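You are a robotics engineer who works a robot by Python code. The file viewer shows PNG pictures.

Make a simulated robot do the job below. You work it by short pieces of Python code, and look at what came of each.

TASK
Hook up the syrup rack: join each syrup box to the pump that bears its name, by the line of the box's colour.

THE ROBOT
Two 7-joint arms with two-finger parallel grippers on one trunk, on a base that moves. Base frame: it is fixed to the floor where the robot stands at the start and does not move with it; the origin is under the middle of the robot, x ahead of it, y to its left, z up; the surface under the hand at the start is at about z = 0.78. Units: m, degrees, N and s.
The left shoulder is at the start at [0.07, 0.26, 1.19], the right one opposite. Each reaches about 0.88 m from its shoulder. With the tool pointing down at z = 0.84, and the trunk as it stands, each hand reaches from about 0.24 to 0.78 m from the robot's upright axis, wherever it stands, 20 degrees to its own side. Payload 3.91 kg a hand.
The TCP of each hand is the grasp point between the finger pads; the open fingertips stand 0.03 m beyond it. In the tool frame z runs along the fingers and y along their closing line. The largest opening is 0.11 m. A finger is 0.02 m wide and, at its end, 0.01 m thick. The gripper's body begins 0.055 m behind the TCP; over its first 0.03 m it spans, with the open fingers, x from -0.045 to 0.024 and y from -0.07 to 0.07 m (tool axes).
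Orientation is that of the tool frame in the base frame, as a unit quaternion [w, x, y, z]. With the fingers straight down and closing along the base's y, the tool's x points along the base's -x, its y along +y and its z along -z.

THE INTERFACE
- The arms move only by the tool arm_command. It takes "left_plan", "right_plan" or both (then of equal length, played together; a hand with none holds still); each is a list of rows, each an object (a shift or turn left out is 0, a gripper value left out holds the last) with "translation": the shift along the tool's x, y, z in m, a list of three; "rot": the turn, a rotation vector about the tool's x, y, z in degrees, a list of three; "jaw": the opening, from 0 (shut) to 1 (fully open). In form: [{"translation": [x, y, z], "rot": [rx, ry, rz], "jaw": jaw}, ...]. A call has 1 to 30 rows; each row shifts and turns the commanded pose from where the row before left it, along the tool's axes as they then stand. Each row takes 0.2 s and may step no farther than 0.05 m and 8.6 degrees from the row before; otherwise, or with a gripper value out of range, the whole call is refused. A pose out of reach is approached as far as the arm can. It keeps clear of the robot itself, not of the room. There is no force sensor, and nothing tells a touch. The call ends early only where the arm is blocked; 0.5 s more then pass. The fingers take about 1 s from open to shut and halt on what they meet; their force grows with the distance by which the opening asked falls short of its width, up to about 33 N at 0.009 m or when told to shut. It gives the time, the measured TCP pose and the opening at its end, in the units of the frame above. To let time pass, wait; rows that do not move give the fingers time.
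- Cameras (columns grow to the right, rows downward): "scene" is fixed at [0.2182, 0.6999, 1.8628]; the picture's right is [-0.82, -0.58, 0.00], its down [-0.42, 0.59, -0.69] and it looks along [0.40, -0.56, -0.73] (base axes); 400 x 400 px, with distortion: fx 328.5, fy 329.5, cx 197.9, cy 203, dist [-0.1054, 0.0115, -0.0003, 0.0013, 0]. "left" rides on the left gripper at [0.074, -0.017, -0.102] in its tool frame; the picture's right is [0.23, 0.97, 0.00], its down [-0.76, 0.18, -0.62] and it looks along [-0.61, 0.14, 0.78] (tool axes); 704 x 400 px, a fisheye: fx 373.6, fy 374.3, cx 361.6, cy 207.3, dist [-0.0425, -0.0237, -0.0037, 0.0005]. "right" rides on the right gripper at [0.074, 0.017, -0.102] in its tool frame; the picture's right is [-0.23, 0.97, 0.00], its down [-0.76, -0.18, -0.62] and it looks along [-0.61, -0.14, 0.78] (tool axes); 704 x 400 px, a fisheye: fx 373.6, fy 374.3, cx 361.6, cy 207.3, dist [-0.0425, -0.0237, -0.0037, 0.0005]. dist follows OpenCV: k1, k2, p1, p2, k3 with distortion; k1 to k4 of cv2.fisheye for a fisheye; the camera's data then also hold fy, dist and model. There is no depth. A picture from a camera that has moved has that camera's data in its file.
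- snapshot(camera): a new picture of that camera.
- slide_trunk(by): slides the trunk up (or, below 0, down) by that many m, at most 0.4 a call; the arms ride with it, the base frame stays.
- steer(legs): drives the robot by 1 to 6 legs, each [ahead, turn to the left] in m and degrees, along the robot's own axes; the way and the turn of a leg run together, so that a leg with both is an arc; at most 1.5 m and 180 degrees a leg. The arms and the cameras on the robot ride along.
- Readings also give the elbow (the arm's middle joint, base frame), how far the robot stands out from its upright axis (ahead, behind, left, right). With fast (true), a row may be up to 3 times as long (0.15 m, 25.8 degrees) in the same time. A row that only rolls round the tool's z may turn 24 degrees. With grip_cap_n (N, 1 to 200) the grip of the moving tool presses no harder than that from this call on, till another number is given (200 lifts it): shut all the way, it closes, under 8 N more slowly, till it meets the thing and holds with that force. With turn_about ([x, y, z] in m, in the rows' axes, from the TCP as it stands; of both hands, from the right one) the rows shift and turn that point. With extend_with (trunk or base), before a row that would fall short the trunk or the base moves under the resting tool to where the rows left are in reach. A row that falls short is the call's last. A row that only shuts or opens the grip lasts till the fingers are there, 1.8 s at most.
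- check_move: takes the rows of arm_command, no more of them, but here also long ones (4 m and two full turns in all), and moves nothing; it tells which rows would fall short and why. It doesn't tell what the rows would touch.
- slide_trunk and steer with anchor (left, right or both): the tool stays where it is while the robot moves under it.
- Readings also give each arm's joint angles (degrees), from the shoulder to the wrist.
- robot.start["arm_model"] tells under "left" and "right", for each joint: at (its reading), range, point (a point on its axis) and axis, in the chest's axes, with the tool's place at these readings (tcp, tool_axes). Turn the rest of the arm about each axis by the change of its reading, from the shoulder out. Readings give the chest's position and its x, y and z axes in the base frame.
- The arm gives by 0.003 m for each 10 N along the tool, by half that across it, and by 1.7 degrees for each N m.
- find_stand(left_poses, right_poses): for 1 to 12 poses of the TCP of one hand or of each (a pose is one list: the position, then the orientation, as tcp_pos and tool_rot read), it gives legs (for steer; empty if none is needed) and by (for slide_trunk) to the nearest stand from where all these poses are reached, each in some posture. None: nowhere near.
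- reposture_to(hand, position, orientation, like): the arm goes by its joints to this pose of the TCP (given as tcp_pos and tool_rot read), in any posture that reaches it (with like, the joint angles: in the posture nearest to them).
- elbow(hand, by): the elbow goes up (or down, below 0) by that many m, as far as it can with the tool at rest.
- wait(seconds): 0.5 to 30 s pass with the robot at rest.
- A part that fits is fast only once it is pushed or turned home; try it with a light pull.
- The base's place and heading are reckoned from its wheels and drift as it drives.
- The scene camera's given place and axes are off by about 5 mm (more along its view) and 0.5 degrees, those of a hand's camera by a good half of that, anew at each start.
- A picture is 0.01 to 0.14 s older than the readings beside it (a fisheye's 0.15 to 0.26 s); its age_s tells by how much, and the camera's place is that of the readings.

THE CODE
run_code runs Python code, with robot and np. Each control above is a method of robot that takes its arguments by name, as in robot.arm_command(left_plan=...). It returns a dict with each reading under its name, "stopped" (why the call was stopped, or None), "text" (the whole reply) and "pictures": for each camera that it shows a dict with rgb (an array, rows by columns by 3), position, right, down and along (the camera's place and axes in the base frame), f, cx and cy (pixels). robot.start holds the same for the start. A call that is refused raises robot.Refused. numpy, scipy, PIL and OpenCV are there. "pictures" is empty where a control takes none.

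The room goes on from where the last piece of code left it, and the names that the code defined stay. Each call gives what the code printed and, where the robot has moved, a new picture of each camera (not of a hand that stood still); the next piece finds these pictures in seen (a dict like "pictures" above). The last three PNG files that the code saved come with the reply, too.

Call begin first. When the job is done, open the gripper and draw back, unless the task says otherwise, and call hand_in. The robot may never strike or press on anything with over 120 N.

Request:
begin()

```text
The code runs in /workdir/runs/start0.
clock: 0.0
left_tcp_pos: [0.3767, 0.0916, 1.2961]
left_tool_rot: [0.0, -0.001, 1.0, 0.0]
left_gripper_width: 0.11
left_joint angles: [164.1, 10.5, -121.3, 105.9, -52.2, 65.7, -172.3]
left_elbow: [0.1881, 0.3028, 1.5463]
right_tcp_pos: [0.3875, -0.243, 1.3171]
right_tool_rot: [0.001, 0.0, 1.0, 0.0]
right_gripper_width: 0.1102
right_joint angles: [164.5, 24.7, -125.3, 104.5, -83.6, 63.0, 151.1]
right_elbow: [0.1828, -0.3956, 1.5265]
trunk travel left (down, up): [-0.7, 0.24]
robot x, y, heading: [-0.0032, -0.0004, 0.0]
stands out: [0.438, 0.284, 0.372, 0.472]
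chest position: [-0.0001, -0.0004, 1.1896]
chest axes: [[1.0, 0.0, -0.0001], [0.0, 1.0, 0.0001], [0.0001, -0.0001, 1.0]]
at 0 s; pictures: scene, right, left
```

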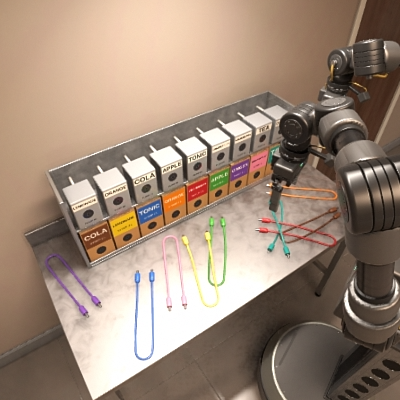

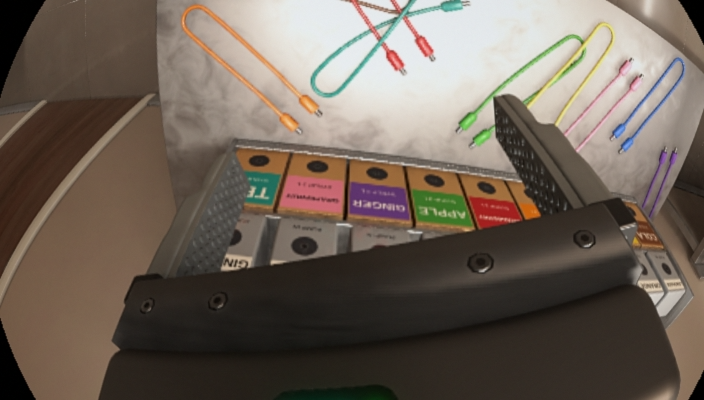

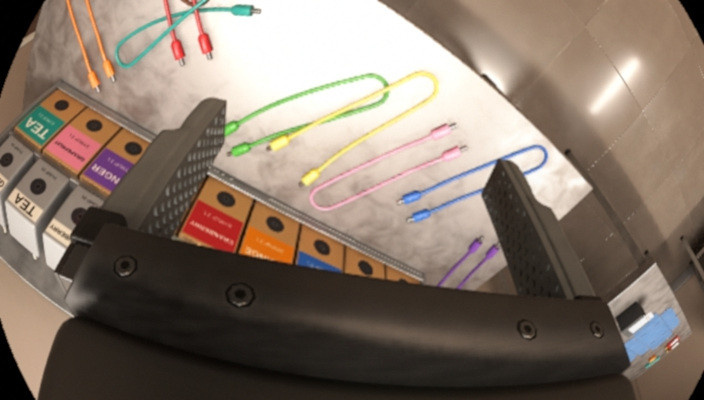

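```python
import cv2, json
from PIL import Image
print(robot.start.keys())
for k,v in robot.start.items():
    if k not in('pictures',): print(k, v)
for k,p in robot.start['pictures'].items():
    print(k,{a:b for a,b in p.items() if a!='rgb'})
im=robot.start['pictures']['scene']['rgb']
Image.fromarray(im).resize((1400,1400),Image.LANCZOS).save('s.png')
import time
```

```text
dict_keys(['stopped', 'text', 'clock', 'left_tcp_pos', 'left_tool_rot', 'left_gripper_width', 'left_joint angles', 'left_elbow', 'right_tcp_pos', 'right_tool_rot', 'right_gripper_width', 'right_joint angles', 'right_elbow', 'trunk travel left (down, up)', 'robot x, y, heading', 'stands out', 'chest position', 'chest axes', 'pictures', 'arm_model'])
stopped None
text clock: 0.0
left_tcp_pos: [0.3767, 0.0916, 1.2961]
left_tool_rot: [0.0, -0.001, 1.0, 0.0]
left_gripper_width: 0.11
left_joint angles: [164.1, 10.5, -121.3, 105.9, -52.2, 65.7, -172.3]
left_elbow: [0.1881, 0.3028, 1.5463]
right_tcp_pos: [0.3875, -0.243, 1.3171]
right_tool_rot: [0.001, 0.0, 1.0, 0.0]
right_gripper_width: 0.1102
right_joint angles: [164.5, 24.7, -125.3, 104.5, -83.6, 63.0, 151.1]
right_elbow: [0.1828, -0.3956, 1.5265]
trunk travel left (down, up): [-0.7, 0.24]
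robot x, y, heading: [-0.0032, -0.0004, 0.0]
stands out: [0.438, 0.284, 0.372, 0.472]
chest position: [-0.0001, -0.0004, 1.1896]
chest axes: [[1.0, 0.0, -0.0001], [0.0, 1.0, 0.0001], [0.0001, -0.0001, 1.0]]
clock 0.0
left_tcp_pos [0.3767, 0.0916, 1.2961]
left_tool_rot [0.0, -0.001, 1.0, 0.0]
left_gripper_width 0.11
left_joint angles [164.1, 10.5, -121.3, 105.9, -52.2, 65.7, -172.3]
left_elbow [0.1881, 0.3028, 1.5463]
right_tcp_pos [0.3875, -0.243, 1.3171]
right_tool_rot [0.001, 0.0, 1.0, 0.0]
right_gripper_width 0.1102
right_joint angles [164.5, 24.7, -125.3, 104.5, -83.6, 63.0, 151.1]
right_elbow [0.1828, -0.3956, 1.5265]
trunk travel left (down, up) [-0.7, 0.24]
robot x, y, heading [-0.0032, -0.0004, 0.0]
stands out [0.438, 0.284, 0.372, 0.472]
chest position [-0.0001, -0.0004, 1.1896]
chest axes [[1.0, 0.0, -0.0001], [0.0, 1.0, 0.0001], [0.0001, -0.0001, 1.0]]
arm_model {'left': {'at': [164.1, 10.5, -121.34, 105.92, -52.17, 65.7, -172.3], 'range': [[-66.0, 170.0], [-23.0, 147.0], [-147.0, 147.0], [2.0, 144.0], [-84.0, 84.0], [-115.0, 115.0], [-172.0, 172.0]], 'point': [[0.0699, 0.1879, 0.0001], [0.0699, 0.2602, 0.0001], [0.1004, 0.2809, 0.1074], [0.1886, 0.3032, 0.3581], [0.3052, 0.1024, 0.3278], [0.3753, 0.093, 0.2959], [0.3753, 0.093, 0.2409]], 'axis': [[0.0, -1.0, 0.0001], [-0.9618, 0.0, 0.2738], [-0.2692, -0.1823, -0.9457], [0.7955, 0.5114, -0.3251], [-0.4078, 0.0551, -0.9114], [0.1339, 0.991, 0.0], [-0.0001, 0.0, 1.0]], 'slides': [False, False, False, False, False, False, False], 'tcp': [0.3753, 0.093, 0.1059], 'tool_axes': [[-1.0, -0.0001, -0.0001], [-0.0001, 1.0, 0.0], [0.0001, 0.0, -1.0]]}, 'right': {'at': [164.49, 24.69, -125.26, 104.48, -83.65, 63.04, 151.12], 'range': [[-66.0, 170.0], [-23.0, 147.0], [-147.0, 147.0], [2.0, 144.0], [-84.0, 84.0], [-115.0, 115.0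], [-172.0, 172.0]], 'point': [[0.0699, -0.1877, 0.0001], [0.0699, -0.2601, 0.0001], [0.0974, -0.3075, 0.0995], [0.1818, -0.3951, 0.3368], [0.3255, -0.2109, 0.3528], [0.3861, -0.2443, 0.3177], [0.3861, -0.2443, 0.2627]], 'axis': [[0.0, -1.0, 0.0001], [0.9636, 0.0, -0.2673], [0.2429, -0.4176, 0.8756], [-0.7224, 0.5246, 0.4505], [0.397, -0.2189, 0.8913], [0.4828, 0.8757, 0.0], [0.0, 0.0, -1.0]], 'slides': [False, False, False, False, False, False, False], 'tcp': [0.3861, -0.2443, 0.1277], 'tool_axes': [[-1.0, -0.0003, 0.0], [-0.0003, 1.0, 0.0], [0.0, 0.0, -1.0]]}}
scene {'position': array([0.2182, 0.6999, 1.8628]), 'right': array([-0.8175, -0.5759,  0.    ]), 'down': array([-0.419 ,  0.5948, -0.686 ]), 'along': array([ 0.3951, -0.5609, -0.7276]), 'f': 328.5, 'cx': 197.9, 'cy': 203.0, 'fy': 329.5, 'dist': array([-0.1054,  0.0115, -0.0003,  0.0013,  0.    ]), 'model': 'radial', 'age_s': 0.036}
right {'position': array([ 0.3127, -0.2271,  1.4194]), 'right': array([ 2.280e-01,  9.737e-01, -4.000e-04]), 'down': array([ 0.7618, -0.1781,  0.6229]), 'along': array([ 0.6064, -0.1423, -0.7823]), 'f': 373.6, 'cx': 361.6, 'cy': 207.3, 'fy': 374.3, 'dist': array([-0.0425, -0.0237, -0.0037,  0.0005]), 'model': 'fisheye', 'age_s': 0.225}
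left {'position': array([0.3012, 0.0744, 1.3978]), 'right': array([-2.257e-01,  9.742e-01, -9.000e-04]), 'down': array([0.7628, 0.1773, 0.6219]), 'along': array([ 0.6061,  0.1398, -0.783 ]), 'f': 373.6, 'cx': 361.6, 'cy': 207.3, 'fy': 374.3, 'dist': array([-0.0425, -0.0237, -0.0037,  0.0005]), 'model': 'fisheye', 'age_s': 0.237}
at 0 s; pictures: s.png
```

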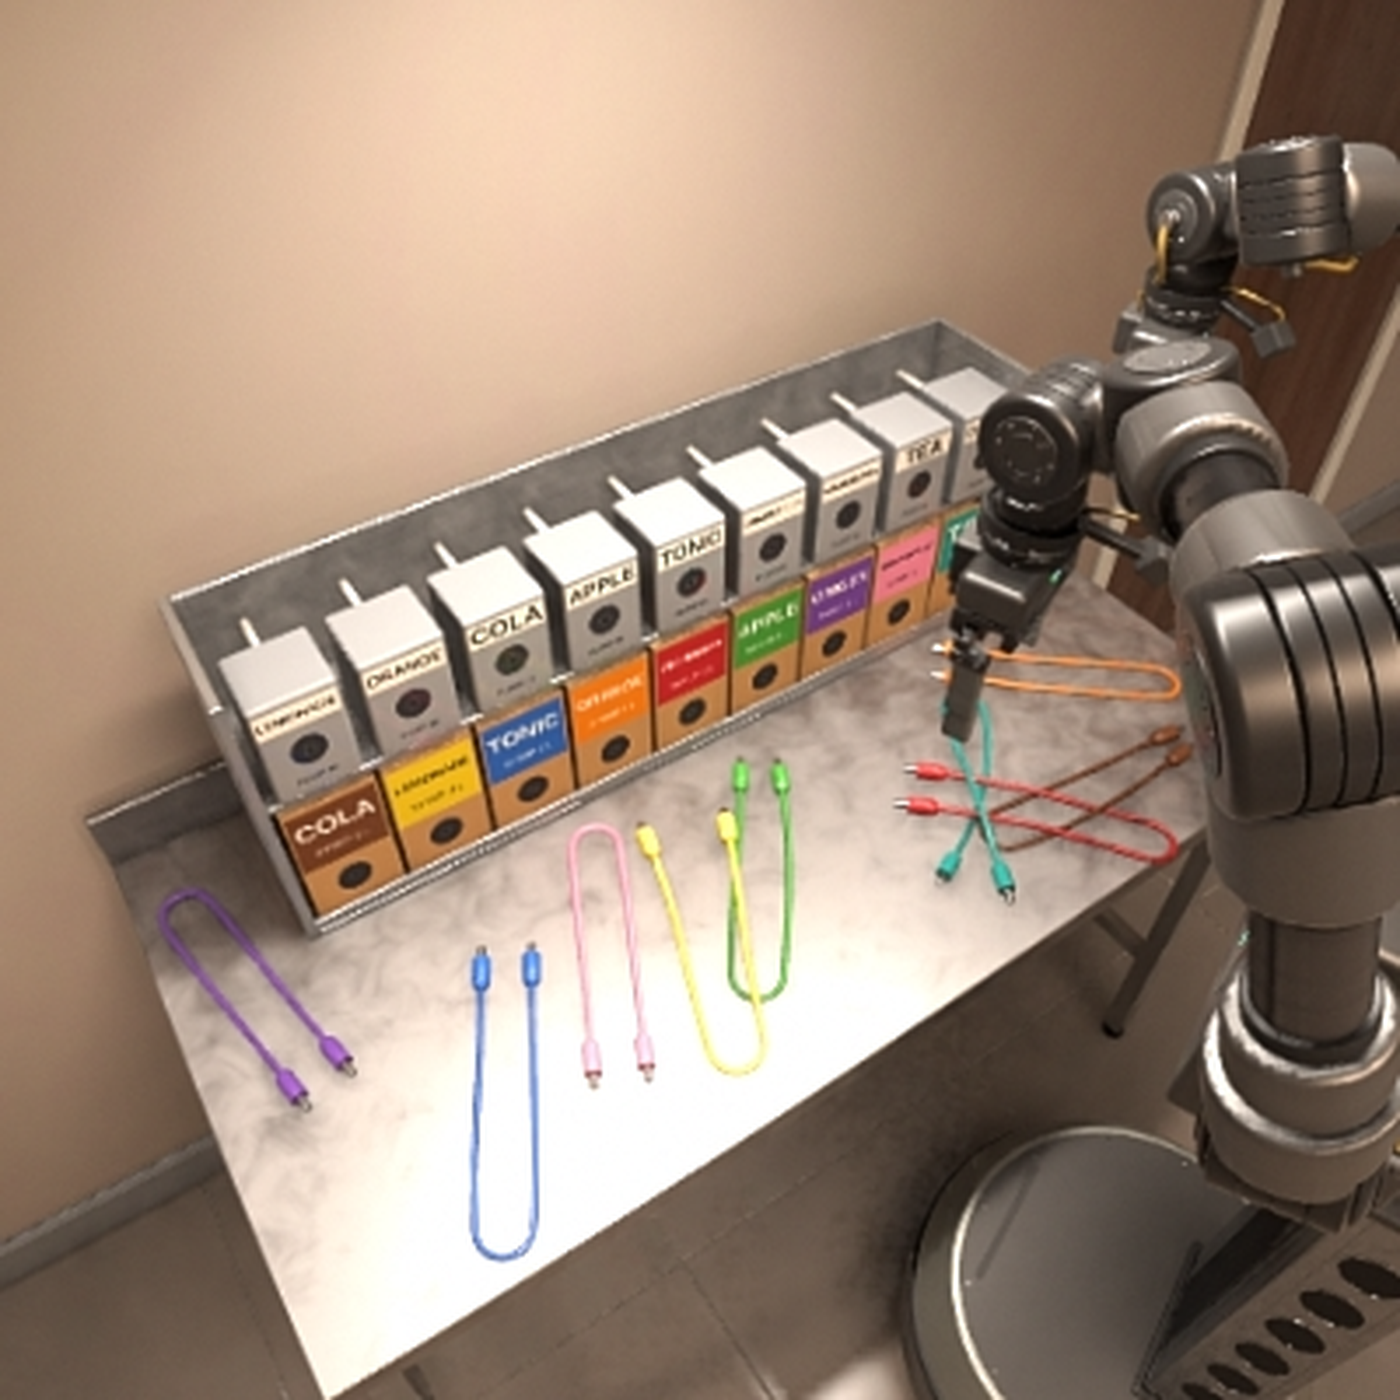

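```python
lib = r'''
import numpy as np, cv2, time, pickle
from PIL import Image, ImageDraw
from scipy.spatial.transform import Rotation as Rot
from scipy.optimize import least_squares
np.set_printoptions(precision=4,suppress=True,linewidth=160)
def camR(p): 
    M=np.array([p['right'],p['down'],p['along']]).T
    u,s,vt=np.linalg.svd(M); return u@vt
def Kof(p): return np.array([[p['f'],0,p['cx']],[0,p['fy'],p['cy']],[0,0,1.]])
def ray(p,uv):
    uv=np.array(uv,float).reshape(-1,1,2)
    if p['model']=='fisheye':
        x=(uv[:,0,0]-p['cx'])/p['f']; y=(uv[:,0,1]-p['cy'])/p['fy']
        td=np.hypot(x,y); th=td.copy(); k=p['dist']
        for _ in range(12):
            f=th*(1+k[0]*th**2+k[1]*th**4+k[2]*th**6+k[3]*th**8)-td
            d=1+3*k[0]*th**2+5*k[1]*th**4+7*k[2]*th**6+9*k[3]*th**8
            th=th-f/d
        s=np.sin(th)/np.maximum(td,1e-9)
        d=np.c_[x*s,y*s,np.cos(th)]
    else:
        n=cv2.undistortPoints(uv,Kof(p),np.array(p['dist'])).reshape(-1,2)
        d=np.c_[n,np.ones(len(n))]; d/=np.linalg.norm(d,axis=1)[:,None]
    return d@camR(p).T
def proj(p,X):
    X=np.array(X,float).reshape(-1,3); c=(X-p['position'])@camR(p)
    if p['model']=='fisheye':
        r=np.hypot(c[:,0],c[:,1]); th=np.arctan2(r,c[:,2]); k=p['dist']
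        td=th*(1+k[0]*th**2+k[1]*th**4+k[2]*th**6+k[3]*th**8)
        s=td/np.maximum(r,1e-12)
        return np.c_[p['cx']+p['f']*c[:,0]*s,p['cy']+p['fy']*c[:,1]*s]
    return cv2.projectPoints(c,np.zeros(3),np.zeros(3),Kof(p),np.array(p['dist']))[0].reshape(-1,2)
def onplane(p,uv,n,d):
    r=ray(p,uv); n=np.array(n,float); t=(d-p['position']@n)/(r@n)
    return p['position']+r*t[:,None]
def onz(p,uv,z): return onplane(p,uv,[0,0,1],z)
def tri(obs):
    A=np.zeros((3,3));b=np.zeros(3)
    for p,uv in obs:
        r=ray(p,uv)[0];M=np.eye(3)-np.outer(r,r);A+=M;b+=M@p['position']
    X=np.linalg.solve(A,b)
    return X,[np.round(proj(p,X)[0]-uv,1) for p,uv in obs]
def q2R(q): return Rot.from_quat([q[1],q[2],q[3],q[0]]).as_matrix()
def R2q(R):
    q=Rot.from_matrix(R).as_quat(); return [float(q[3]),float(q[0]),float(q[1]),float(q[2])]
def crop(p,box,s,name=None,grid=0):
    im=Image.fromarray(p['rgb'] if isinstance(p,dict) else p).crop(box)
    im=im.resize((int(im.width*s),int(im.height*s)),Image.BICUBIC)
    if grid:
        d=ImageDraw.Draw(im)
        for x in range(-(-box[0]//grid)*grid,box[2],grid):
            X=(x+.5-box[0])*s; d.line([X,0,X,8],fill=(0,255,255)); d.text((X+2,8),str(x),fill=(0,255,255))
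        for y in range(-(-box[1]//grid)*grid,box[3],grid):
            Y=(y+.5-box[1])*s; d.line([0,Y,8,Y],fill=(0,255,255)); d.text((10,Y-4),str(y),fill=(0,255,255))
    if name: im.save(name)
    return im
'''
open('lib.py','w').write(lib); exec(lib)
S=robot.start['pictures']; sc=S['scene']
f=lambda x,y:(x/3.5-.5+0.14,y/3.5-.5+0.14)
pts={'rackFL':(313,937),'tabFL':(330,1398),'tabBL':(115,862),'tabFR':(1207,840),'pur1':(291,1087),'pur2':(338,1054),'purloop':(185,892),'bl1':(481,970),'bl2':(531,966),'blloop':(505,1259),'pk1':(591,1058),'pk2':(644,1053),'pkloop':(595,828),'y1':(648,841),'y2':(727,826),'yloop':(738,1072),'g1':(740,777),'g2':(781,778),'gloop':(760,998),'r1':(932,771),'r2':(922,805),'t1':(950,866),'t2':(1003,877),'br1':(1165,737),'br2':(1178,755),'rackR':(940,632)}
for k,v in pts.items(): print(k,onz(sc,f(*v),0.785)[0])
crop(S['left'],(0,0,704,400),2,'l.png',50);crop(S['right'],(0,0,704,400),2,'r.png',50)
```

```text
rackFL [0.9511 0.3899 0.785 ]
tabFL [0.5956 0.7046 0.785 ]
tabBL [1.2223 0.4614 0.785 ]
tabFR [ 0.1845 -0.3112  0.785 ]
pur1 [0.8372 0.5256 0.785 ]
pur2 [0.825  0.4714 0.785 ]
purloop [1.1181 0.4377 0.785 ]
bl1 [0.7717 0.3109 0.785 ]
bl2 [0.7311 0.2757 0.785 ]
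blloop [0.5519 0.5246 0.785 ]
pk1 [0.6121 0.322  0.785 ]
pk2 [0.5716 0.2864 0.785 ]
pkloop [0.7907 0.0898 0.785 ]
y1 [0.7283 0.0689 0.785 ]
y2 [ 0.6652 -0.0024  0.785 ]
yloop [0.4821 0.2487 0.785 ]
g1 [ 0.6944 -0.074   0.785 ]
g2 [ 0.6524 -0.1015  0.785 ]
gloop [0.5096 0.1659 0.785 ]
r1 [ 0.5056 -0.2182  0.785 ]
r2 [ 0.4909 -0.1632  0.785 ]
t1 [ 0.4225 -0.1017  0.785 ]
t2 [ 0.3652 -0.1227  0.785 ]
br1 [ 0.2838 -0.4426  0.785 ]
br2 [ 0.2593 -0.4224  0.785 ]
rackR [ 0.612  -0.4509  0.785 ]
at 0 s; pictures: l.png, r.png
```

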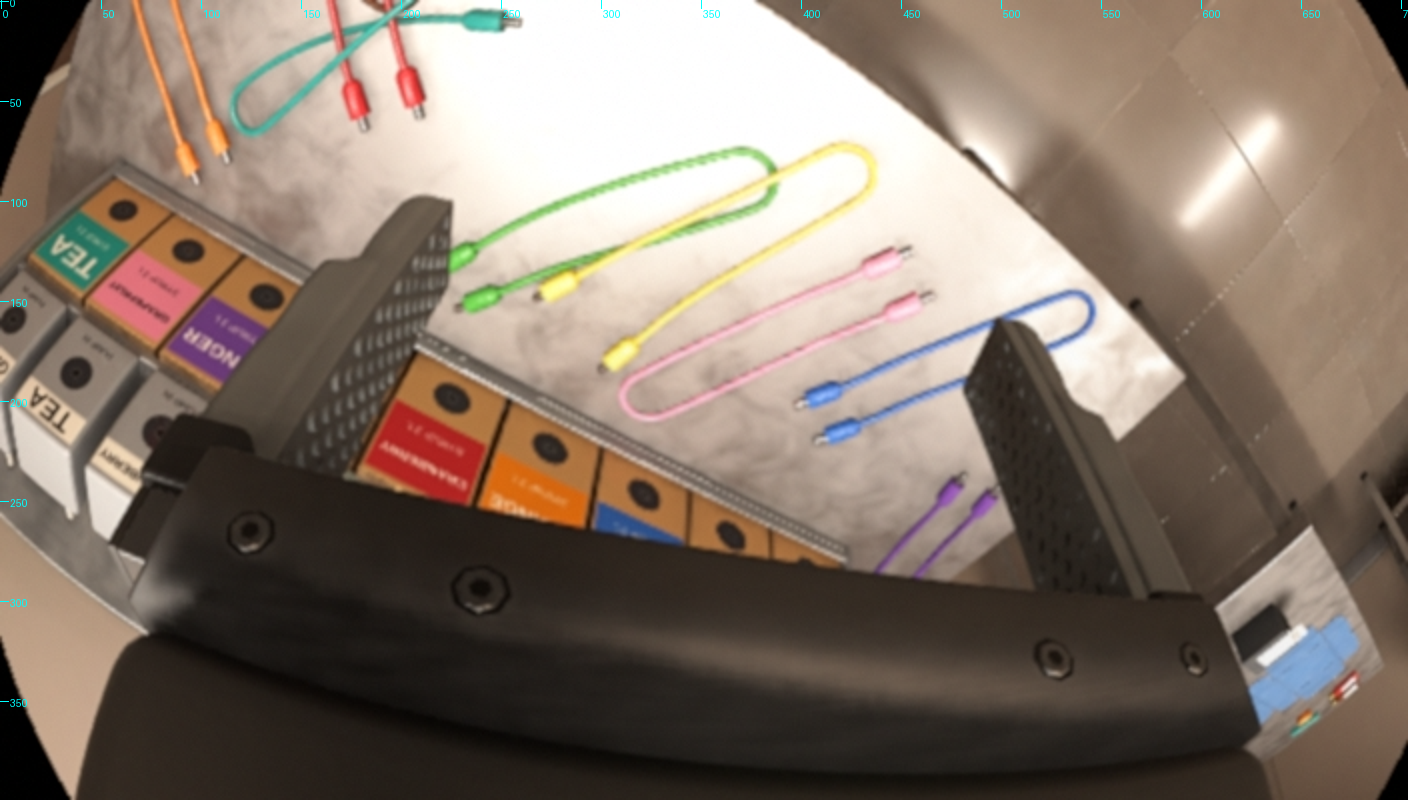

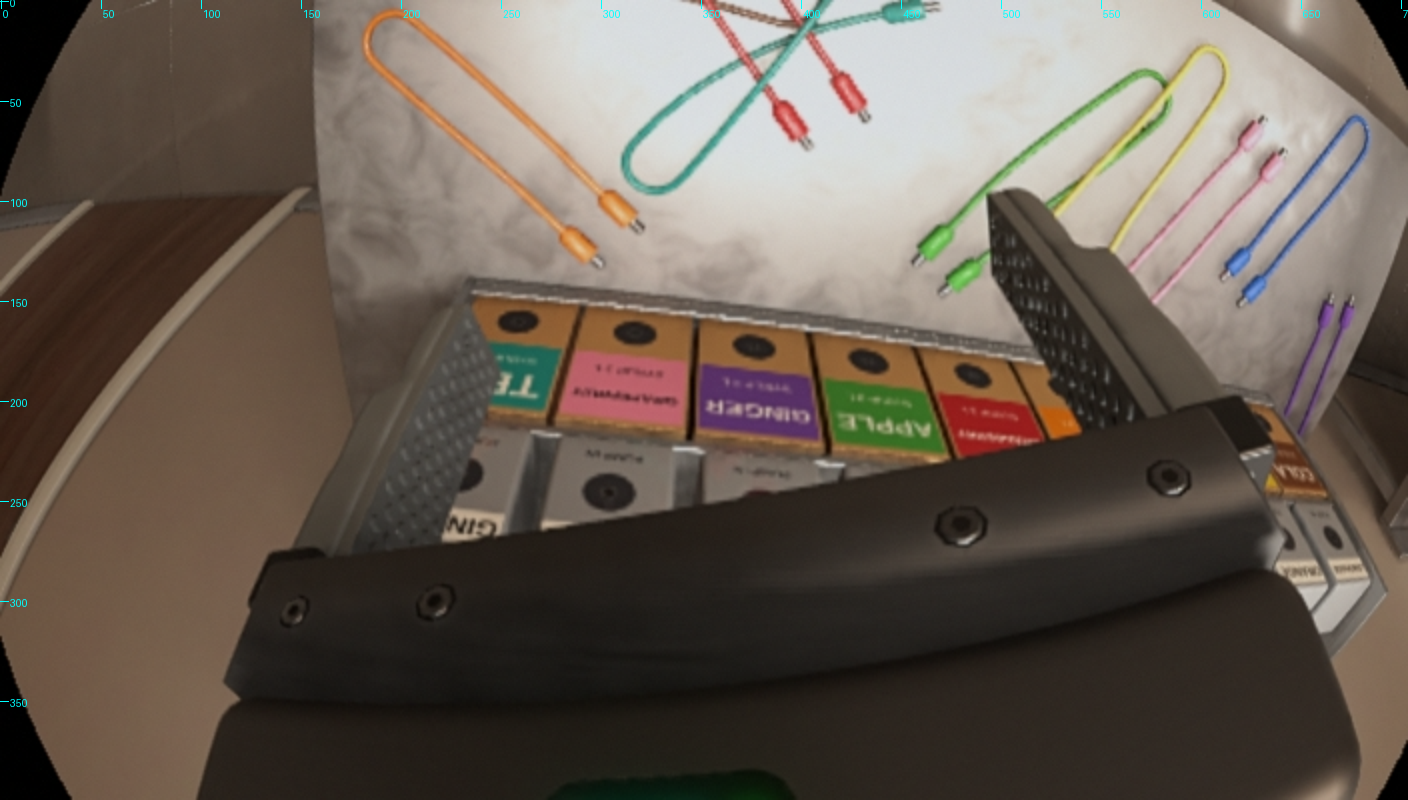

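```python
lib2 = r'''
ST={'r':robot.start}
def upd(r):
    ST['r']=r
    if r.get('stopped'): print('STOPPED:',r['stopped'])
    return r
def pose(h):
    r=ST['r']; return np.array(r[h+'_tcp_pos']),q2R(r[h+'_tool_rot'])
def snap(c):
    r=robot.snapshot(camera=c); p=r['pictures'][c]
    if 'left_tcp_pos' in r: ST['r']=r
    if c!='scene': p['tcp']=pose(c)
    return p
def brief():
    r=ST['r']
    for k in r:
        if k not in('pictures','text','arm_model','chest axes'): print(k,r[k])
'''
open('lib2.py','w').write(lib2); exec(lib2)
# rough socket triangulation from start views
L=S['left'];Rr=S['right']
for n,o in {'teabox':[(L,(61.3,104.5)),(Rr,(258.5,160.3))],'grape':[(L,(94,125)),(Rr,(317,166)),(sc,f(898,611))],'ginger':[(L,(133,148)),(Rr,(377,173)),(sc,f(833,642))],'cran':[(L,(225,198.5)),(Rr,(486,187.5)),(sc,f(692,712))],'teapump':[(L,(38,186)),(Rr,(304,246)),(sc,f(918,484))],'r1':[(L,(177.5,51)),(Rr,(395,60)),(sc,f(932,771))],'g1':[(L,(241,149)),(Rr,(481,138)),(sc,f(740,777))]}.items():
    print(n,*tri(o))
r=upd(robot.steer(legs=[[0,68],[0.264,0],[0,-90]])); brief()
```

```text
teabox [ 0.5927 -0.4805  0.8686] [array([-0.1,  0.9]), array([-0.3, -1. ])]
grape [ 0.6475 -0.3918  0.847 ] [array([2.5, 1.8]), array([-1.4,  1.6]), array([1.5, 0.2])]
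ginger [ 0.6878 -0.2892  0.8471] [array([2.8, 1.8]), array([-1.6,  1.8]), array([1.4, 0.3])]
cran [ 0.7688 -0.0855  0.8449] [array([3.1, 0.8]), array([-1.7,  1.7]), array([1.1, 0.1])]
teapump [ 0.6491 -0.3912  1.0518] [array([3.2, 1.8]), array([-1.7,  1.8]), array([ 1.6, -0. ])]
r1 [ 0.4997 -0.2134  0.7929] [array([1.7, 1. ]), array([-0.7,  1.2]), array([1. , 0.1])]
g1 [ 0.6899 -0.0745  0.785 ] [array([1.7, 1.3]), array([-1.1,  1.2]), array([0.9, 0.4])]
stopped None
clock 8.9
left_tcp_pos [0.4729, 0.2114, 1.2955]
left_tool_rot [0.0, 0.18, 0.984, 0.0]
left_gripper_width 0.11
left_joint angles [164.1, 10.6, -121.3, 106.0, -52.2, 65.6, -172.3]
left_elbow [0.3723, 0.4757, 1.5449]
right_tcp_pos [0.3611, -0.1088, 1.3166]
right_tool_rot [0.0, 0.18, 0.984, 0.0]
right_gripper_width 0.1102
right_joint angles [164.4, 24.8, -125.0, 104.6, -83.7, 63.0, 151.3]
right_elbow [0.1183, -0.1741, 1.5272]
trunk travel left (down, up) [-0.7, 0.24]
robot x, y, heading [0.089, 0.2539, -21.0]
stands out [0.438, 0.284, 0.373, 0.472]
chest position [0.0879, 0.2567, 1.1904]
at 9 s; pictures: scene, right, left
```

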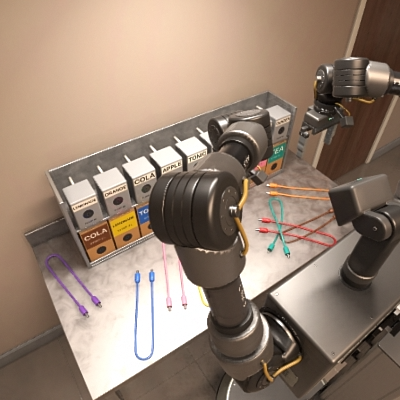

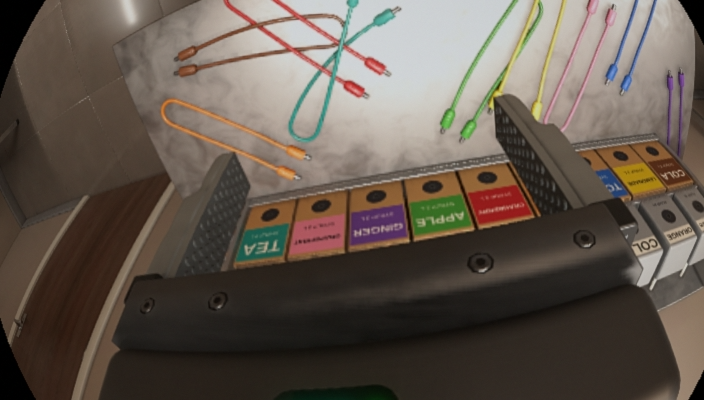

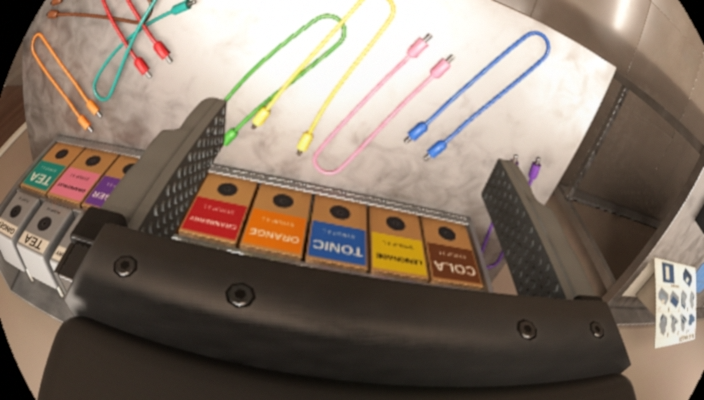

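```python
lib3 = r'''
AM=robot.start['arm_model']
def _rot(a,t):
    K=np.array([[0,-a[2],a[1]],[a[2],0,-a[0]],[-a[1],a[0],0]]); return np.eye(3)+np.sin(t)*K+(1-np.cos(t))*K@K
_AX={h:[np.array(a)/np.linalg.norm(a) for a in AM[h]['axis']] for h in AM}
def fk(h,q,chest=None):
    m=AM[h]; R=np.eye(3); t=np.zeros(3); P=[];A=[]
    for i in range(7):
        p=np.array(m['point'][i]); a=_AX[h][i]
        P.append(R@p+t);A.append(R@a)
        Ri=_rot(a,np.radians(q[i]-m['at'][i])); t=R@(p-Ri@p)+t; R=R@Ri
    r=ST['r']; C=np.array(r['chest axes']).T; c=np.array(r['chest position']) if chest is None else chest
    return C@(R@np.array(m['tcp'])+t)+c, C@R@np.array(m['tool_axes']).T, np.array(P)@C.T+c, np.array(A)@C.T
def ik(h,p,R,q0,chest=None,w=0.02,it=60):
    rg=np.array(AM[h]['range']); mid=rg.mean(1); half=(rg[:,1]-rg[:,0])/2; q=np.array(q0,float)
    for k in range(it):
        pp,RR,P,A=fk(h,q,chest)
        e=np.r_[p-pp,0.3*Rot.from_matrix(R@RR.T).as_rotvec()]
        J=np.r_[np.cross(A,pp-P).T,0.3*A.T]
        Ji=J.T@np.linalg.inv(J@J.T+1e-4*np.eye(6))
        g=-((q-mid)/half)**5*w*10 if k<it-8 else np.zeros(7)
        dq=Ji@e+(np.eye(7)-Ji@J)@g
        n=np.abs(dq).max()
        if n>.3: dq*=.3/n
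        q=np.clip(q+np.degrees(dq),rg[:,0]+1,rg[:,1]-1)
    pp,RR,P,A=fk(h,q,chest)
    err=np.linalg.norm(np.r_[p-pp,0.3*Rot.from_matrix(R@RR.T).as_rotvec()])
    return q,err,np.minimum(q-rg[:,0],rg[:,1]-q).min(),P
WA=np.radians(-22.); WR=Rot.from_euler('z',WA).as_matrix()
def W(u,v=None,z=None): return WR@(np.array(u,float) if v is None else np.array([u,v,z],float))
def toW(p): return np.array(p)@WR
def TR(yaw,tilt,flip=False):
    # yaw in work frame (0 = toward the rack), tilt from straight down toward the yaw direction; camera behind unless flip
    t=np.radians(tilt); z=np.array([np.sin(t),0,-np.cos(t)]); x=np.array([-np.cos(t),0,-np.sin(t)])
    if flip: x=-x
    return WR@Rot.from_euler('z',yaw,degrees=True).as_matrix()@np.array([x,np.cross(z,x),z]).T
'''
open('lib3.py','w').write(lib3); exec(lib3)
for h in('left','right'):
    p,R,P,A=fk(h,ST['r'][h+'_joint angles']); print(p,pose(h)[0],np.abs(R-pose(h)[1]).max())
rng=np.random.default_rng(0)
def sols(h,p,R,n=12,chest=None):
    rg=np.array(AM[h]['range']); out=[]
    for i in range(n):
        q,e,m,P=ik(h,p,R,rng.uniform(rg[:,0],rg[:,1])*0.8,chest)
        if e<2e-3 and not any(np.abs(q-o[0]).max()<25 for o in out): out.append((q,m,toW(P[3])))
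    return sorted(out,key=lambda o:-o[1])
for flip in(False,True):
  for pos in[(0.71,0.43,0.86),(0.71,0.43,1.07),(0.45,0.45,0.81)]:
    print(flip,pos)
    for q,m,e in sols('left',W(pos),TR(0,30 if not flip else 45,flip)): print('  ',q.round(0),round(m),e)
```

```text
[0.4719 0.2104 1.2962] [0.4729 0.2114 1.2955] 0.001847577581046811
[ 0.3616 -0.1084  1.3178] [ 0.3611 -0.1088  1.3166] 0.0010621227548094914
False (0.71, 0.43, 0.86)
   [ 53.   5. -24.  62. -57. -73.  76.] 27 [0.3676 0.5619 0.9846]
   [ 44. -11. -13.  67.  40. -80. -25.] 12 [0.3304 0.4612 0.9447]
False (0.71, 0.43, 1.07)
   [105.  13. -98.  65. -74.  -8. 141.] 10 [0.412  0.5947 1.2861]
   [  60.   -5.  -15.   78.   11. -108.    4.] 7 [0.3917 0.4954 1.0293]
   [  61.  -11.    4.   75.  -34. -109.   34.] 6 [0.3915 0.4701 1.0369]
False (0.45, 0.45, 0.81)
   [  5.   5. -17. 124. -15. -99.  32.] 16 [0.112  0.558  0.8168]
   [ 16.  22. -46. 124.  29. -99.  20.] 16 [0.1667 0.6534 0.85  ]
True (0.71, 0.43, 0.86)
   [ 68.  21. -76.  75. -45. -50. -67.] 39 [0.3876 0.646  1.0592]
   [ 36. -19.  -0.  76.  40. -61. 140.] 4 [0.2883 0.411  0.9211]
True (0.71, 0.43, 1.07)
   [ 105.   19. -100.   82.  -65.  -25.  -31.] 19 [0.405  0.6338 1.2788]
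   [  54.   -7.   -2.   86.  -42.  -98. -136.] 16 [0.3743 0.4942 0.9969]
   [ 60.  -1. -35.  82.  67. -99. 147.] 16 [0.39   0.5171 1.0224]
True (0.45, 0.45, 0.81)
   [ 24.  33. -52. 126. -37. -86. -85.] 18 [0.1991 0.7218 0.8971]
   [ -1. -17. -19. 125.  75. -65. 108.] 6 [0.0783 0.4128 0.8313]
   [  89.    1. -141.  125.  -83.  -66.   51.] 1 [0.4283 0.5301 1.1596]
at 9 s; pictures: none, as the robot has not moved
```

```python
c0=np.array(ST['r']['chest position']); print(toW(c0))
def best(h,p,R,chest=None,n=5):
    s=sols(h,p,R,n,chest); 
    return s[0] if s else None
import itertools
t=time.time()
for dz in(0,0.1,0.2):
  for flip,tilt in((False,30),(False,45),(True,45)):
    row=[]
    for pos in[(0.72,0.65,0.86),(0.72,0.21,0.86),(0.72,0.65,1.06),(0.72,0.21,1.06),(0.45,0.45,0.80)]:
        b=best('left',W(pos),TR(0,tilt,flip),c0+[0,0,dz])
        row.append(None if b is None else int(b[1]))
    print(dz,flip,tilt,row)
print(time.time()-t)
```

```text
[-0.0147  0.2709  1.1904]
0 False 30 [32, 2, 9, None, 18]
0 False 45 [41, 11, 20, 7, 19]
0 True 45 [50, 11, 20, 8, 19]
0.1 False 30 [35, None, 20, 3, 36]
0.1 False 45 [47, None, 30, 11, 35]
0.1 True 45 [10, None, 30, 11, 36]
0.2 False 30 [8, None, 34, 2, 46]
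0.2 False 45 [30, None, 46, 11, 26]
0.2 True 45 [19, None, 43, 10, 49]
11.482299089431763
at 9 s; pictures: none, as the robot has not moved
```

```python
lib4 = r'''
JAW={'left':1.0,'right':1.0}
def rows_to(p0,R0,p1,R1,step=0.04,rstep=7.0,jaw=None,n=None):
    rv=Rot.from_matrix(R0.T@R1).as_rotvec()
    if n is None: n=max(1,int(np.ceil(np.linalg.norm(p1-p0)/step-1e-9)),int(np.ceil(np.degrees(np.linalg.norm(rv))/rstep-1e-9)))
    out=[];R=R0.copy();dR=Rot.from_rotvec(rv/n).as_matrix()
    for i in range(n):
        row={'translation':[float(x) for x in R.T@(p1-p0)/n],'rot':[float(x) for x in np.degrees(rv/n)]}
        if jaw is not None: row['jaw']=float(jaw)
        out.append(row);R=R@dR
    return out
def send(h,rows,**kw):
    r=None
    for i in range(0,len(rows),30):
        r=upd(robot.arm_command(**{h+'_plan':rows[i:i+30]},**kw))
        if r['stopped']: break
    return r
def path(h,wps,step=0.04,rstep=7.0,jaw=None,check=False,**kw):
    p,R=pose(h);rows=[]
    for p1,R1 in wps:
        if R1 is None: R1=R
        rows+=rows_to(p,R,np.array(p1,float),R1,step,rstep,jaw);p,R=np.array(p1,float),R1
    if check:
        return robot.check_move(**{h+'_plan':rows[:30]})['text']
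    r=send(h,rows,**kw)
    pp,RR=pose(h); e=np.linalg.norm(pp-p); a=np.degrees(Rot.from_matrix(RR.T@R).magnitude())
    if e>0.003 or a>1.5: print('OFF',h,toW(pp-p),round(a,1),'deg |',r['text'][:300].split('clock')[0])
    return r
def go(h,p,R=None,**kw): return path(h,[(p,R)],**kw)
def jaw(h,v,**kw): return upd(robot.arm_command(**{h+'_plan':[{'jaw':float(v)}]},**kw))
def repo(h,p,R,like=None):
    kw={} if like is None else {'like':[float(x) for x in like]}
    return upd(robot.reposture_to(hand=h,position=[float(x) for x in p],orientation=R2q(R),**kw))
def st(h):
    r=ST['r'];p,R=pose(h);print(h,'W',toW(p),'zdir',toW(R[:,2]),'w',r[h+'_gripper_width'],'q',r[h+'_joint angles'],'elb',toW(r[h+'_elbow']).round(2),'chest',r['chest position'][2])
'''
open('lib4.py','w').write(lib4); exec(lib4)
upd(robot.slide_trunk(by=0.08))
for h,v in(('left',0.52),('right',0.02)):
    s=sols(h,W(0.5,v,1.12),TR(0,45))
    for x in s: print(h,x[0].round(),x[1],x[2])
```

```text
left [ 120.   34. -118.  138.  -72.  -35. -170.] 2.44480403314833 [0.3377 0.7263 1.4232]
at 10 s; pictures: scene, right, left
```

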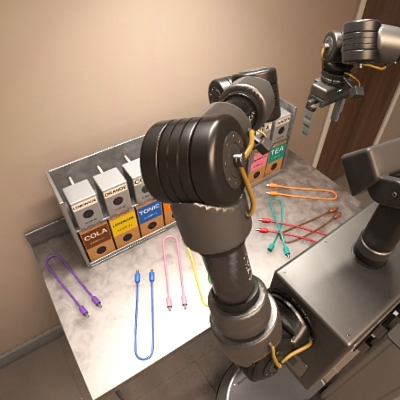

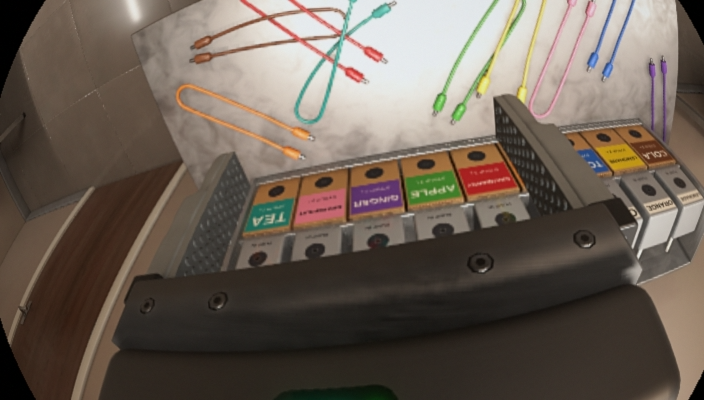

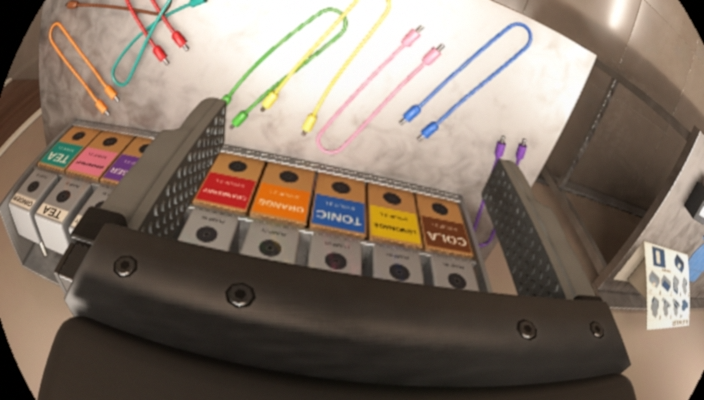

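```python
def jpath(h,q1,n=9):
    q0=np.array(ST['r'][h+'_joint angles'])
    for s in np.linspace(0,1,n):
        p,R,P,A=fk(h,q0+(q1-q0)*s); print('   ',toW(p).round(2),'elb',toW(P[3]).round(2),'wr',toW(P[5]).round(2))
Q={}
for h,v in(('left',0.52),('right',0.02)):
    s=sols(h,W(0.52,v,1.05),TR(0,45,True))
    for x in s: print(h,x[0].round(),x[1],x[2])
    Q[h]=s[0][0]; jpath(h,Q[h])
```

```text
left [ 104.   36. -113.  131.  -72.  -46.    2.] 11.542570835198774 [0.3611 0.7389 1.3364]
    [0.36 0.37 1.37] elb [0.17 0.58 1.63] wr [0.36 0.37 1.56]
    [0.4  0.39 1.33] elb [0.21 0.6  1.61] wr [0.39 0.39 1.52]
    [0.44 0.41 1.28] elb [0.25 0.62 1.58] wr [0.41 0.41 1.47]
    [0.47 0.42 1.24] elb [0.29 0.64 1.55] wr [0.42 0.43 1.42]
    [0.5  0.44 1.19] elb [0.31 0.66 1.51] wr [0.43 0.45 1.37]
    [0.52 0.46 1.15] elb [0.34 0.68 1.47] wr [0.43 0.47 1.32]
    [0.52 0.48 1.11] elb [0.35 0.7  1.42] wr [0.42 0.49 1.27]
    [0.53 0.5  1.08] elb [0.36 0.72 1.38] wr [0.41 0.5  1.23]
    [0.52 0.52 1.05] elb [0.36 0.74 1.34] wr [0.39 0.52 1.18]
right [ 108.   38. -119.  133.  -71.  -47.    4.] 10.680825451965461 [ 0.3701 -0.192   1.3504]
    [0.38 0.03 1.4 ] elb [ 0.18 -0.12  1.61] wr [0.38 0.03 1.59]
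    [0.42 0.01 1.35] elb [ 0.21 -0.13  1.59] wr [0.41 0.03 1.54]
    [ 0.46 -0.    1.3 ] elb [ 0.25 -0.14  1.56] wr [0.43 0.03 1.48]
    [ 0.49 -0.01  1.25] elb [ 0.28 -0.15  1.53] wr [0.44 0.03 1.43]
    [ 0.51 -0.01  1.2 ] elb [ 0.31 -0.16  1.5 ] wr [0.44 0.03 1.37]
    [ 0.53 -0.01  1.15] elb [ 0.33 -0.17  1.47] wr [0.44 0.03 1.32]
    [ 0.53 -0.    1.11] elb [ 0.35 -0.17  1.43] wr [0.43 0.03 1.27]
    [0.53 0.01 1.08] elb [ 0.36 -0.18  1.39] wr [0.41 0.02 1.22]
    [0.52 0.02 1.05] elb [ 0.37 -0.19  1.35] wr [0.39 0.02 1.18]
at 10 s; pictures: none, as the robot has not moved
```

```python
for h,v in(('left',0.52),('right',0.02)):
    repo(h,W(0.52,v,1.05),TR(0,45,True),Q[h]); st(h)
```

```text
left W [0.5213 0.5199 1.0494] zdir [ 0.7073  0.0022 -0.7069] w 0.11 q [105.5, 35.3, -115.9, 130.8, -70.7, -46.1, 2.0] elb [0.36 0.74 1.34] chest 1.2715
right W [0.5204 0.0189 1.049 ] zdir [ 0.706   0.0018 -0.7082] w 0.1102 q [108.5, 37.7, -120.7, 133.2, -68.5, -46.7, 3.3] elb [ 0.37 -0.19  1.35] chest 1.2713
at 18 s; pictures: scene, right, left
```

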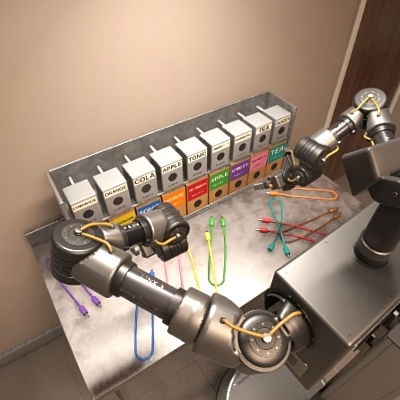

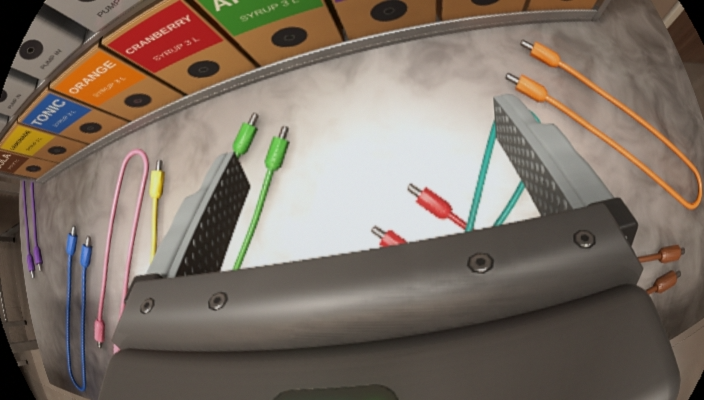

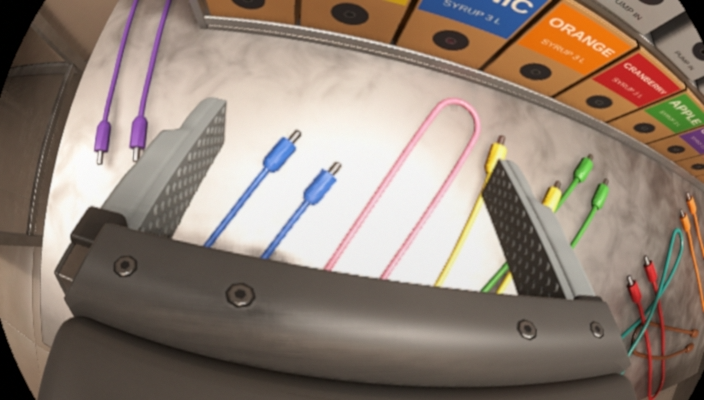

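```python
CAL={'left':[],'right':[]}
for h in CAL: CAL[h].append(snap(h))
for h,v in(('left',0.47),('right',0.02)):
    go(h,W(0.60,v,1.10),TR(0,100,True)); st(h); CAL[h].append(snap(h))
crop(CAL['left'][-1],(0,0,704,300),2,'l.png',50);crop(CAL['right'][-1],(0,0,704,300),2,'r.png',50)
```

```text
OFF left [-0.0443  0.0263 -0.0273] 31.5 deg | 
left W [0.5557 0.4963 1.0727] zdir [ 0.9306  0.0028 -0.3661] w 0.11 q [111.8, 5.4, -146.7, 128.6, -83.3, -72.3, 54.4] elb [0.41 0.56 1.39] chest 1.271
OFF right [-0.048  -0.0011 -0.0293] 33.1 deg | 
right W [0.552  0.0189 1.0707] zdir [ 0.9196  0.001  -0.3929] w 0.1102 q [108.8, 23.3, -136.2, 132.7, -84.0, -74.8, 37.4] elb [ 0.41 -0.11  1.36] chest 1.2687
at 21 s; pictures: scene, right, left, l.png, r.png
```

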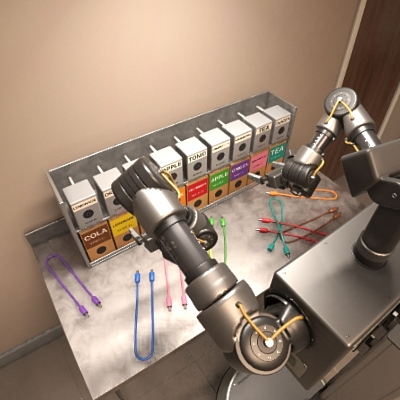

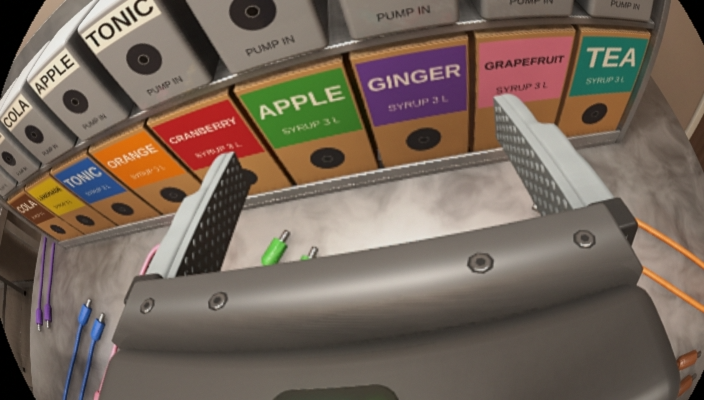

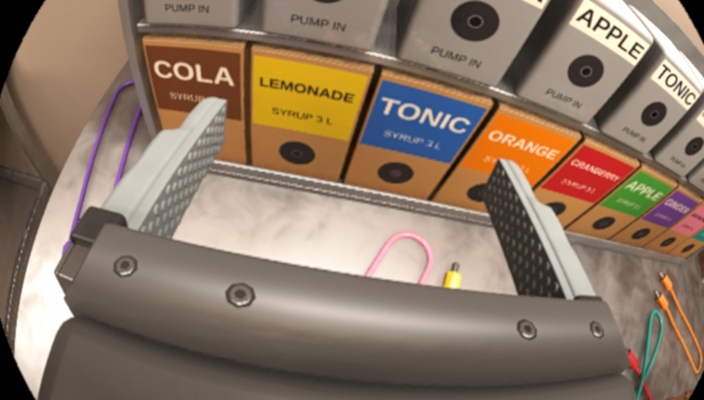

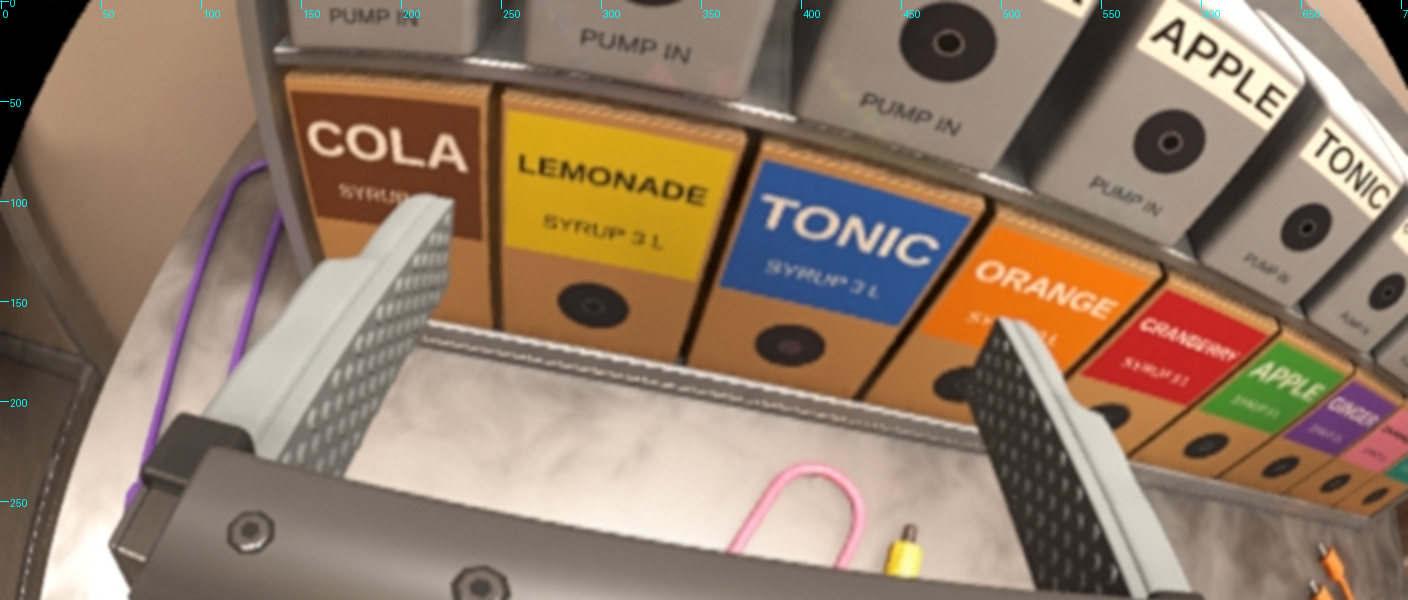

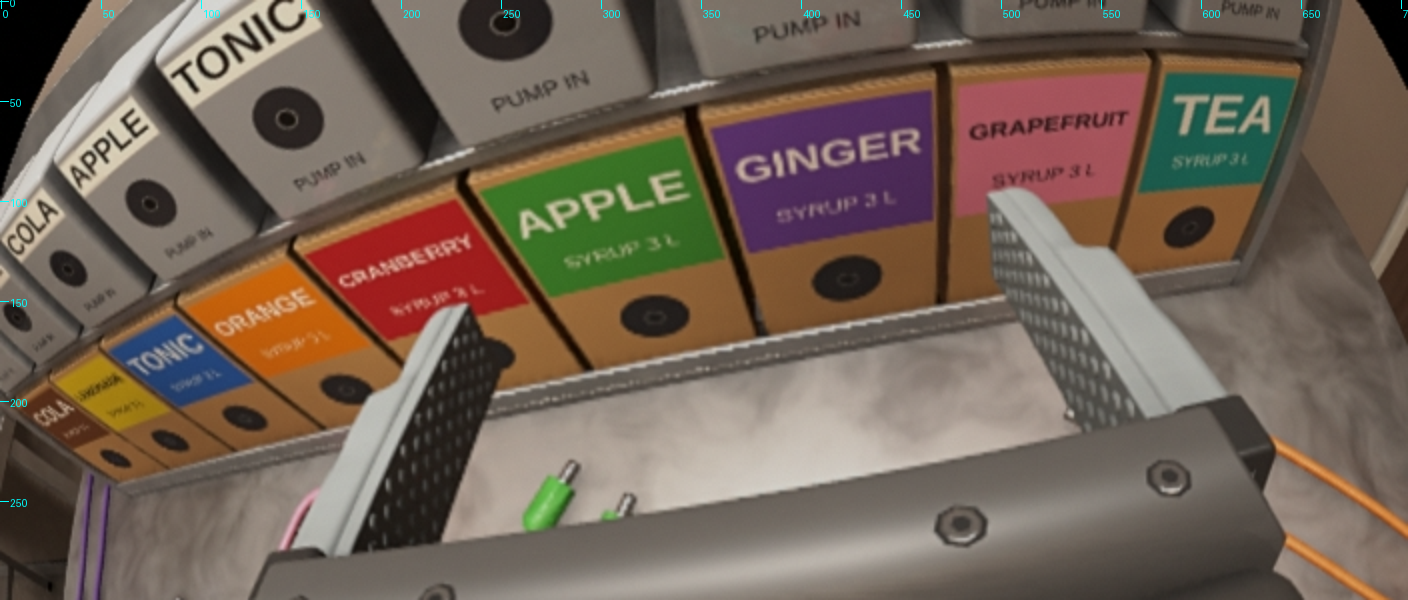

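```python
for h,v in(('left',0.50),('right',0.02)):
    s=sols(h,W(0.62,v,1.08),TR(0,90,True))
    for x in s: print(h,x[0].round(),x[1],x[2])
    Q[h]=s[0][0]; jpath(h,Q[h],6)
```

```text
left [  42.   35.  -72.  113.   58.  -47. -159.] 12.628609065034965 [0.2721 0.7292 1.0327]
left [ 102.   16. -139.  112.  -69.  -95.   26.] 7.825190942245911 [0.4141 0.6246 1.3208]
left [ 14. -12.   4. 115.  -3. -39. 169.] 3.0459433281240536 [0.1688 0.4572 0.9164]
    [0.56 0.5  1.07] elb [0.41 0.56 1.39] wr [0.38 0.5  1.14]
    [0.5  0.39 0.96] elb [0.42 0.59 1.3 ] wr [0.35 0.43 1.08]
    [0.46 0.28 0.95] elb [0.41 0.63 1.22] wr [0.34 0.37 1.07]
    [0.5  0.24 1.01] elb [0.38 0.66 1.14] wr [0.37 0.35 1.09]
    [0.58 0.31 1.07] elb [0.33 0.69 1.08] wr [0.41 0.4  1.1 ]
    [0.62 0.5  1.08] elb [0.27 0.73 1.03] wr [0.43 0.5  1.08]
right [  39.   41.  -69.  116.   57.  -47. -157.] 15.0445707180657 [ 0.2678 -0.209   1.0401]
right [  20.   26.  -32.  117.   32.  -42. -168.] 4.034882974213133 [ 0.2047 -0.1334  0.949 ]
    [0.55 0.02 1.07] elb [ 0.41 -0.11  1.36] wr [0.38 0.02 1.15]
    [0.51 0.11 0.99] elb [ 0.41 -0.13  1.28] wr [0.36 0.08 1.1 ]
    [0.5  0.21 0.98] elb [ 0.4  -0.15  1.21] wr [0.36 0.13 1.09]
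    [0.53 0.24 1.02] elb [ 0.37 -0.17  1.14] wr [0.39 0.14 1.1 ]
    [0.59 0.18 1.07] elb [ 0.32 -0.19  1.08] wr [0.42 0.1  1.1 ]
    [0.62 0.02 1.08] elb [ 0.27 -0.21  1.04] wr [0.43 0.02 1.08]
at 21 s; pictures: none, as the robot has not moved
```

```python
def chk(h,wps):
    p,R=pose(h);rows=[]
    for p1,R1 in wps:
        if R1 is None: R1=R
        rows+=rows_to(p,R,np.array(p1,float),R1,0.1,15);p,R=np.array(p1,float),R1
    r=robot.check_move(**{h+'_plan':rows}); return r
r=chk('left',[(W(0.64,0.52,1.12),TR(0,75,True))]); print(r)
r=chk('right',[(W(0.64,-0.08,1.12),TR(0,75,True))]); print(r['text'])
r=chk('right',[(W(0.64,-0.08,1.12),TR(0,105,True))]); print(r)
```

```text
{'stopped': None, 'text': 'every row is in reach', 'every row is in reach': '', 'pictures': {}}
right hand would fall short: row 1, 2 (row 1: the arm can't take that pose from this posture; short by 0.068 m and 4.0 degrees; another posture of the arm reaches the last pose; with extend_with the robot looks for a place from which the rows are in reach)
{'stopped': None, 'text': 'right hand would fall short: row 3 (row 3: joint 3, 5 at its end (1 is at the shoulder); short by 0.038 m and 9.0 degrees; another posture of the arm reaches the last pose; with extend_with the robot looks for a place from which the rows are in reach)', 'right hand would fall short': 'row 3 (row 3: joint 3, 5 at its end (1 is at the shoulder); short by 0.038 m and 9.0 degrees; another posture of the arm reaches the last pose; with extend_with the robot looks for a place from which the rows are in reach)', 'pictures': {}}
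at 21 s; pictures: scene
```

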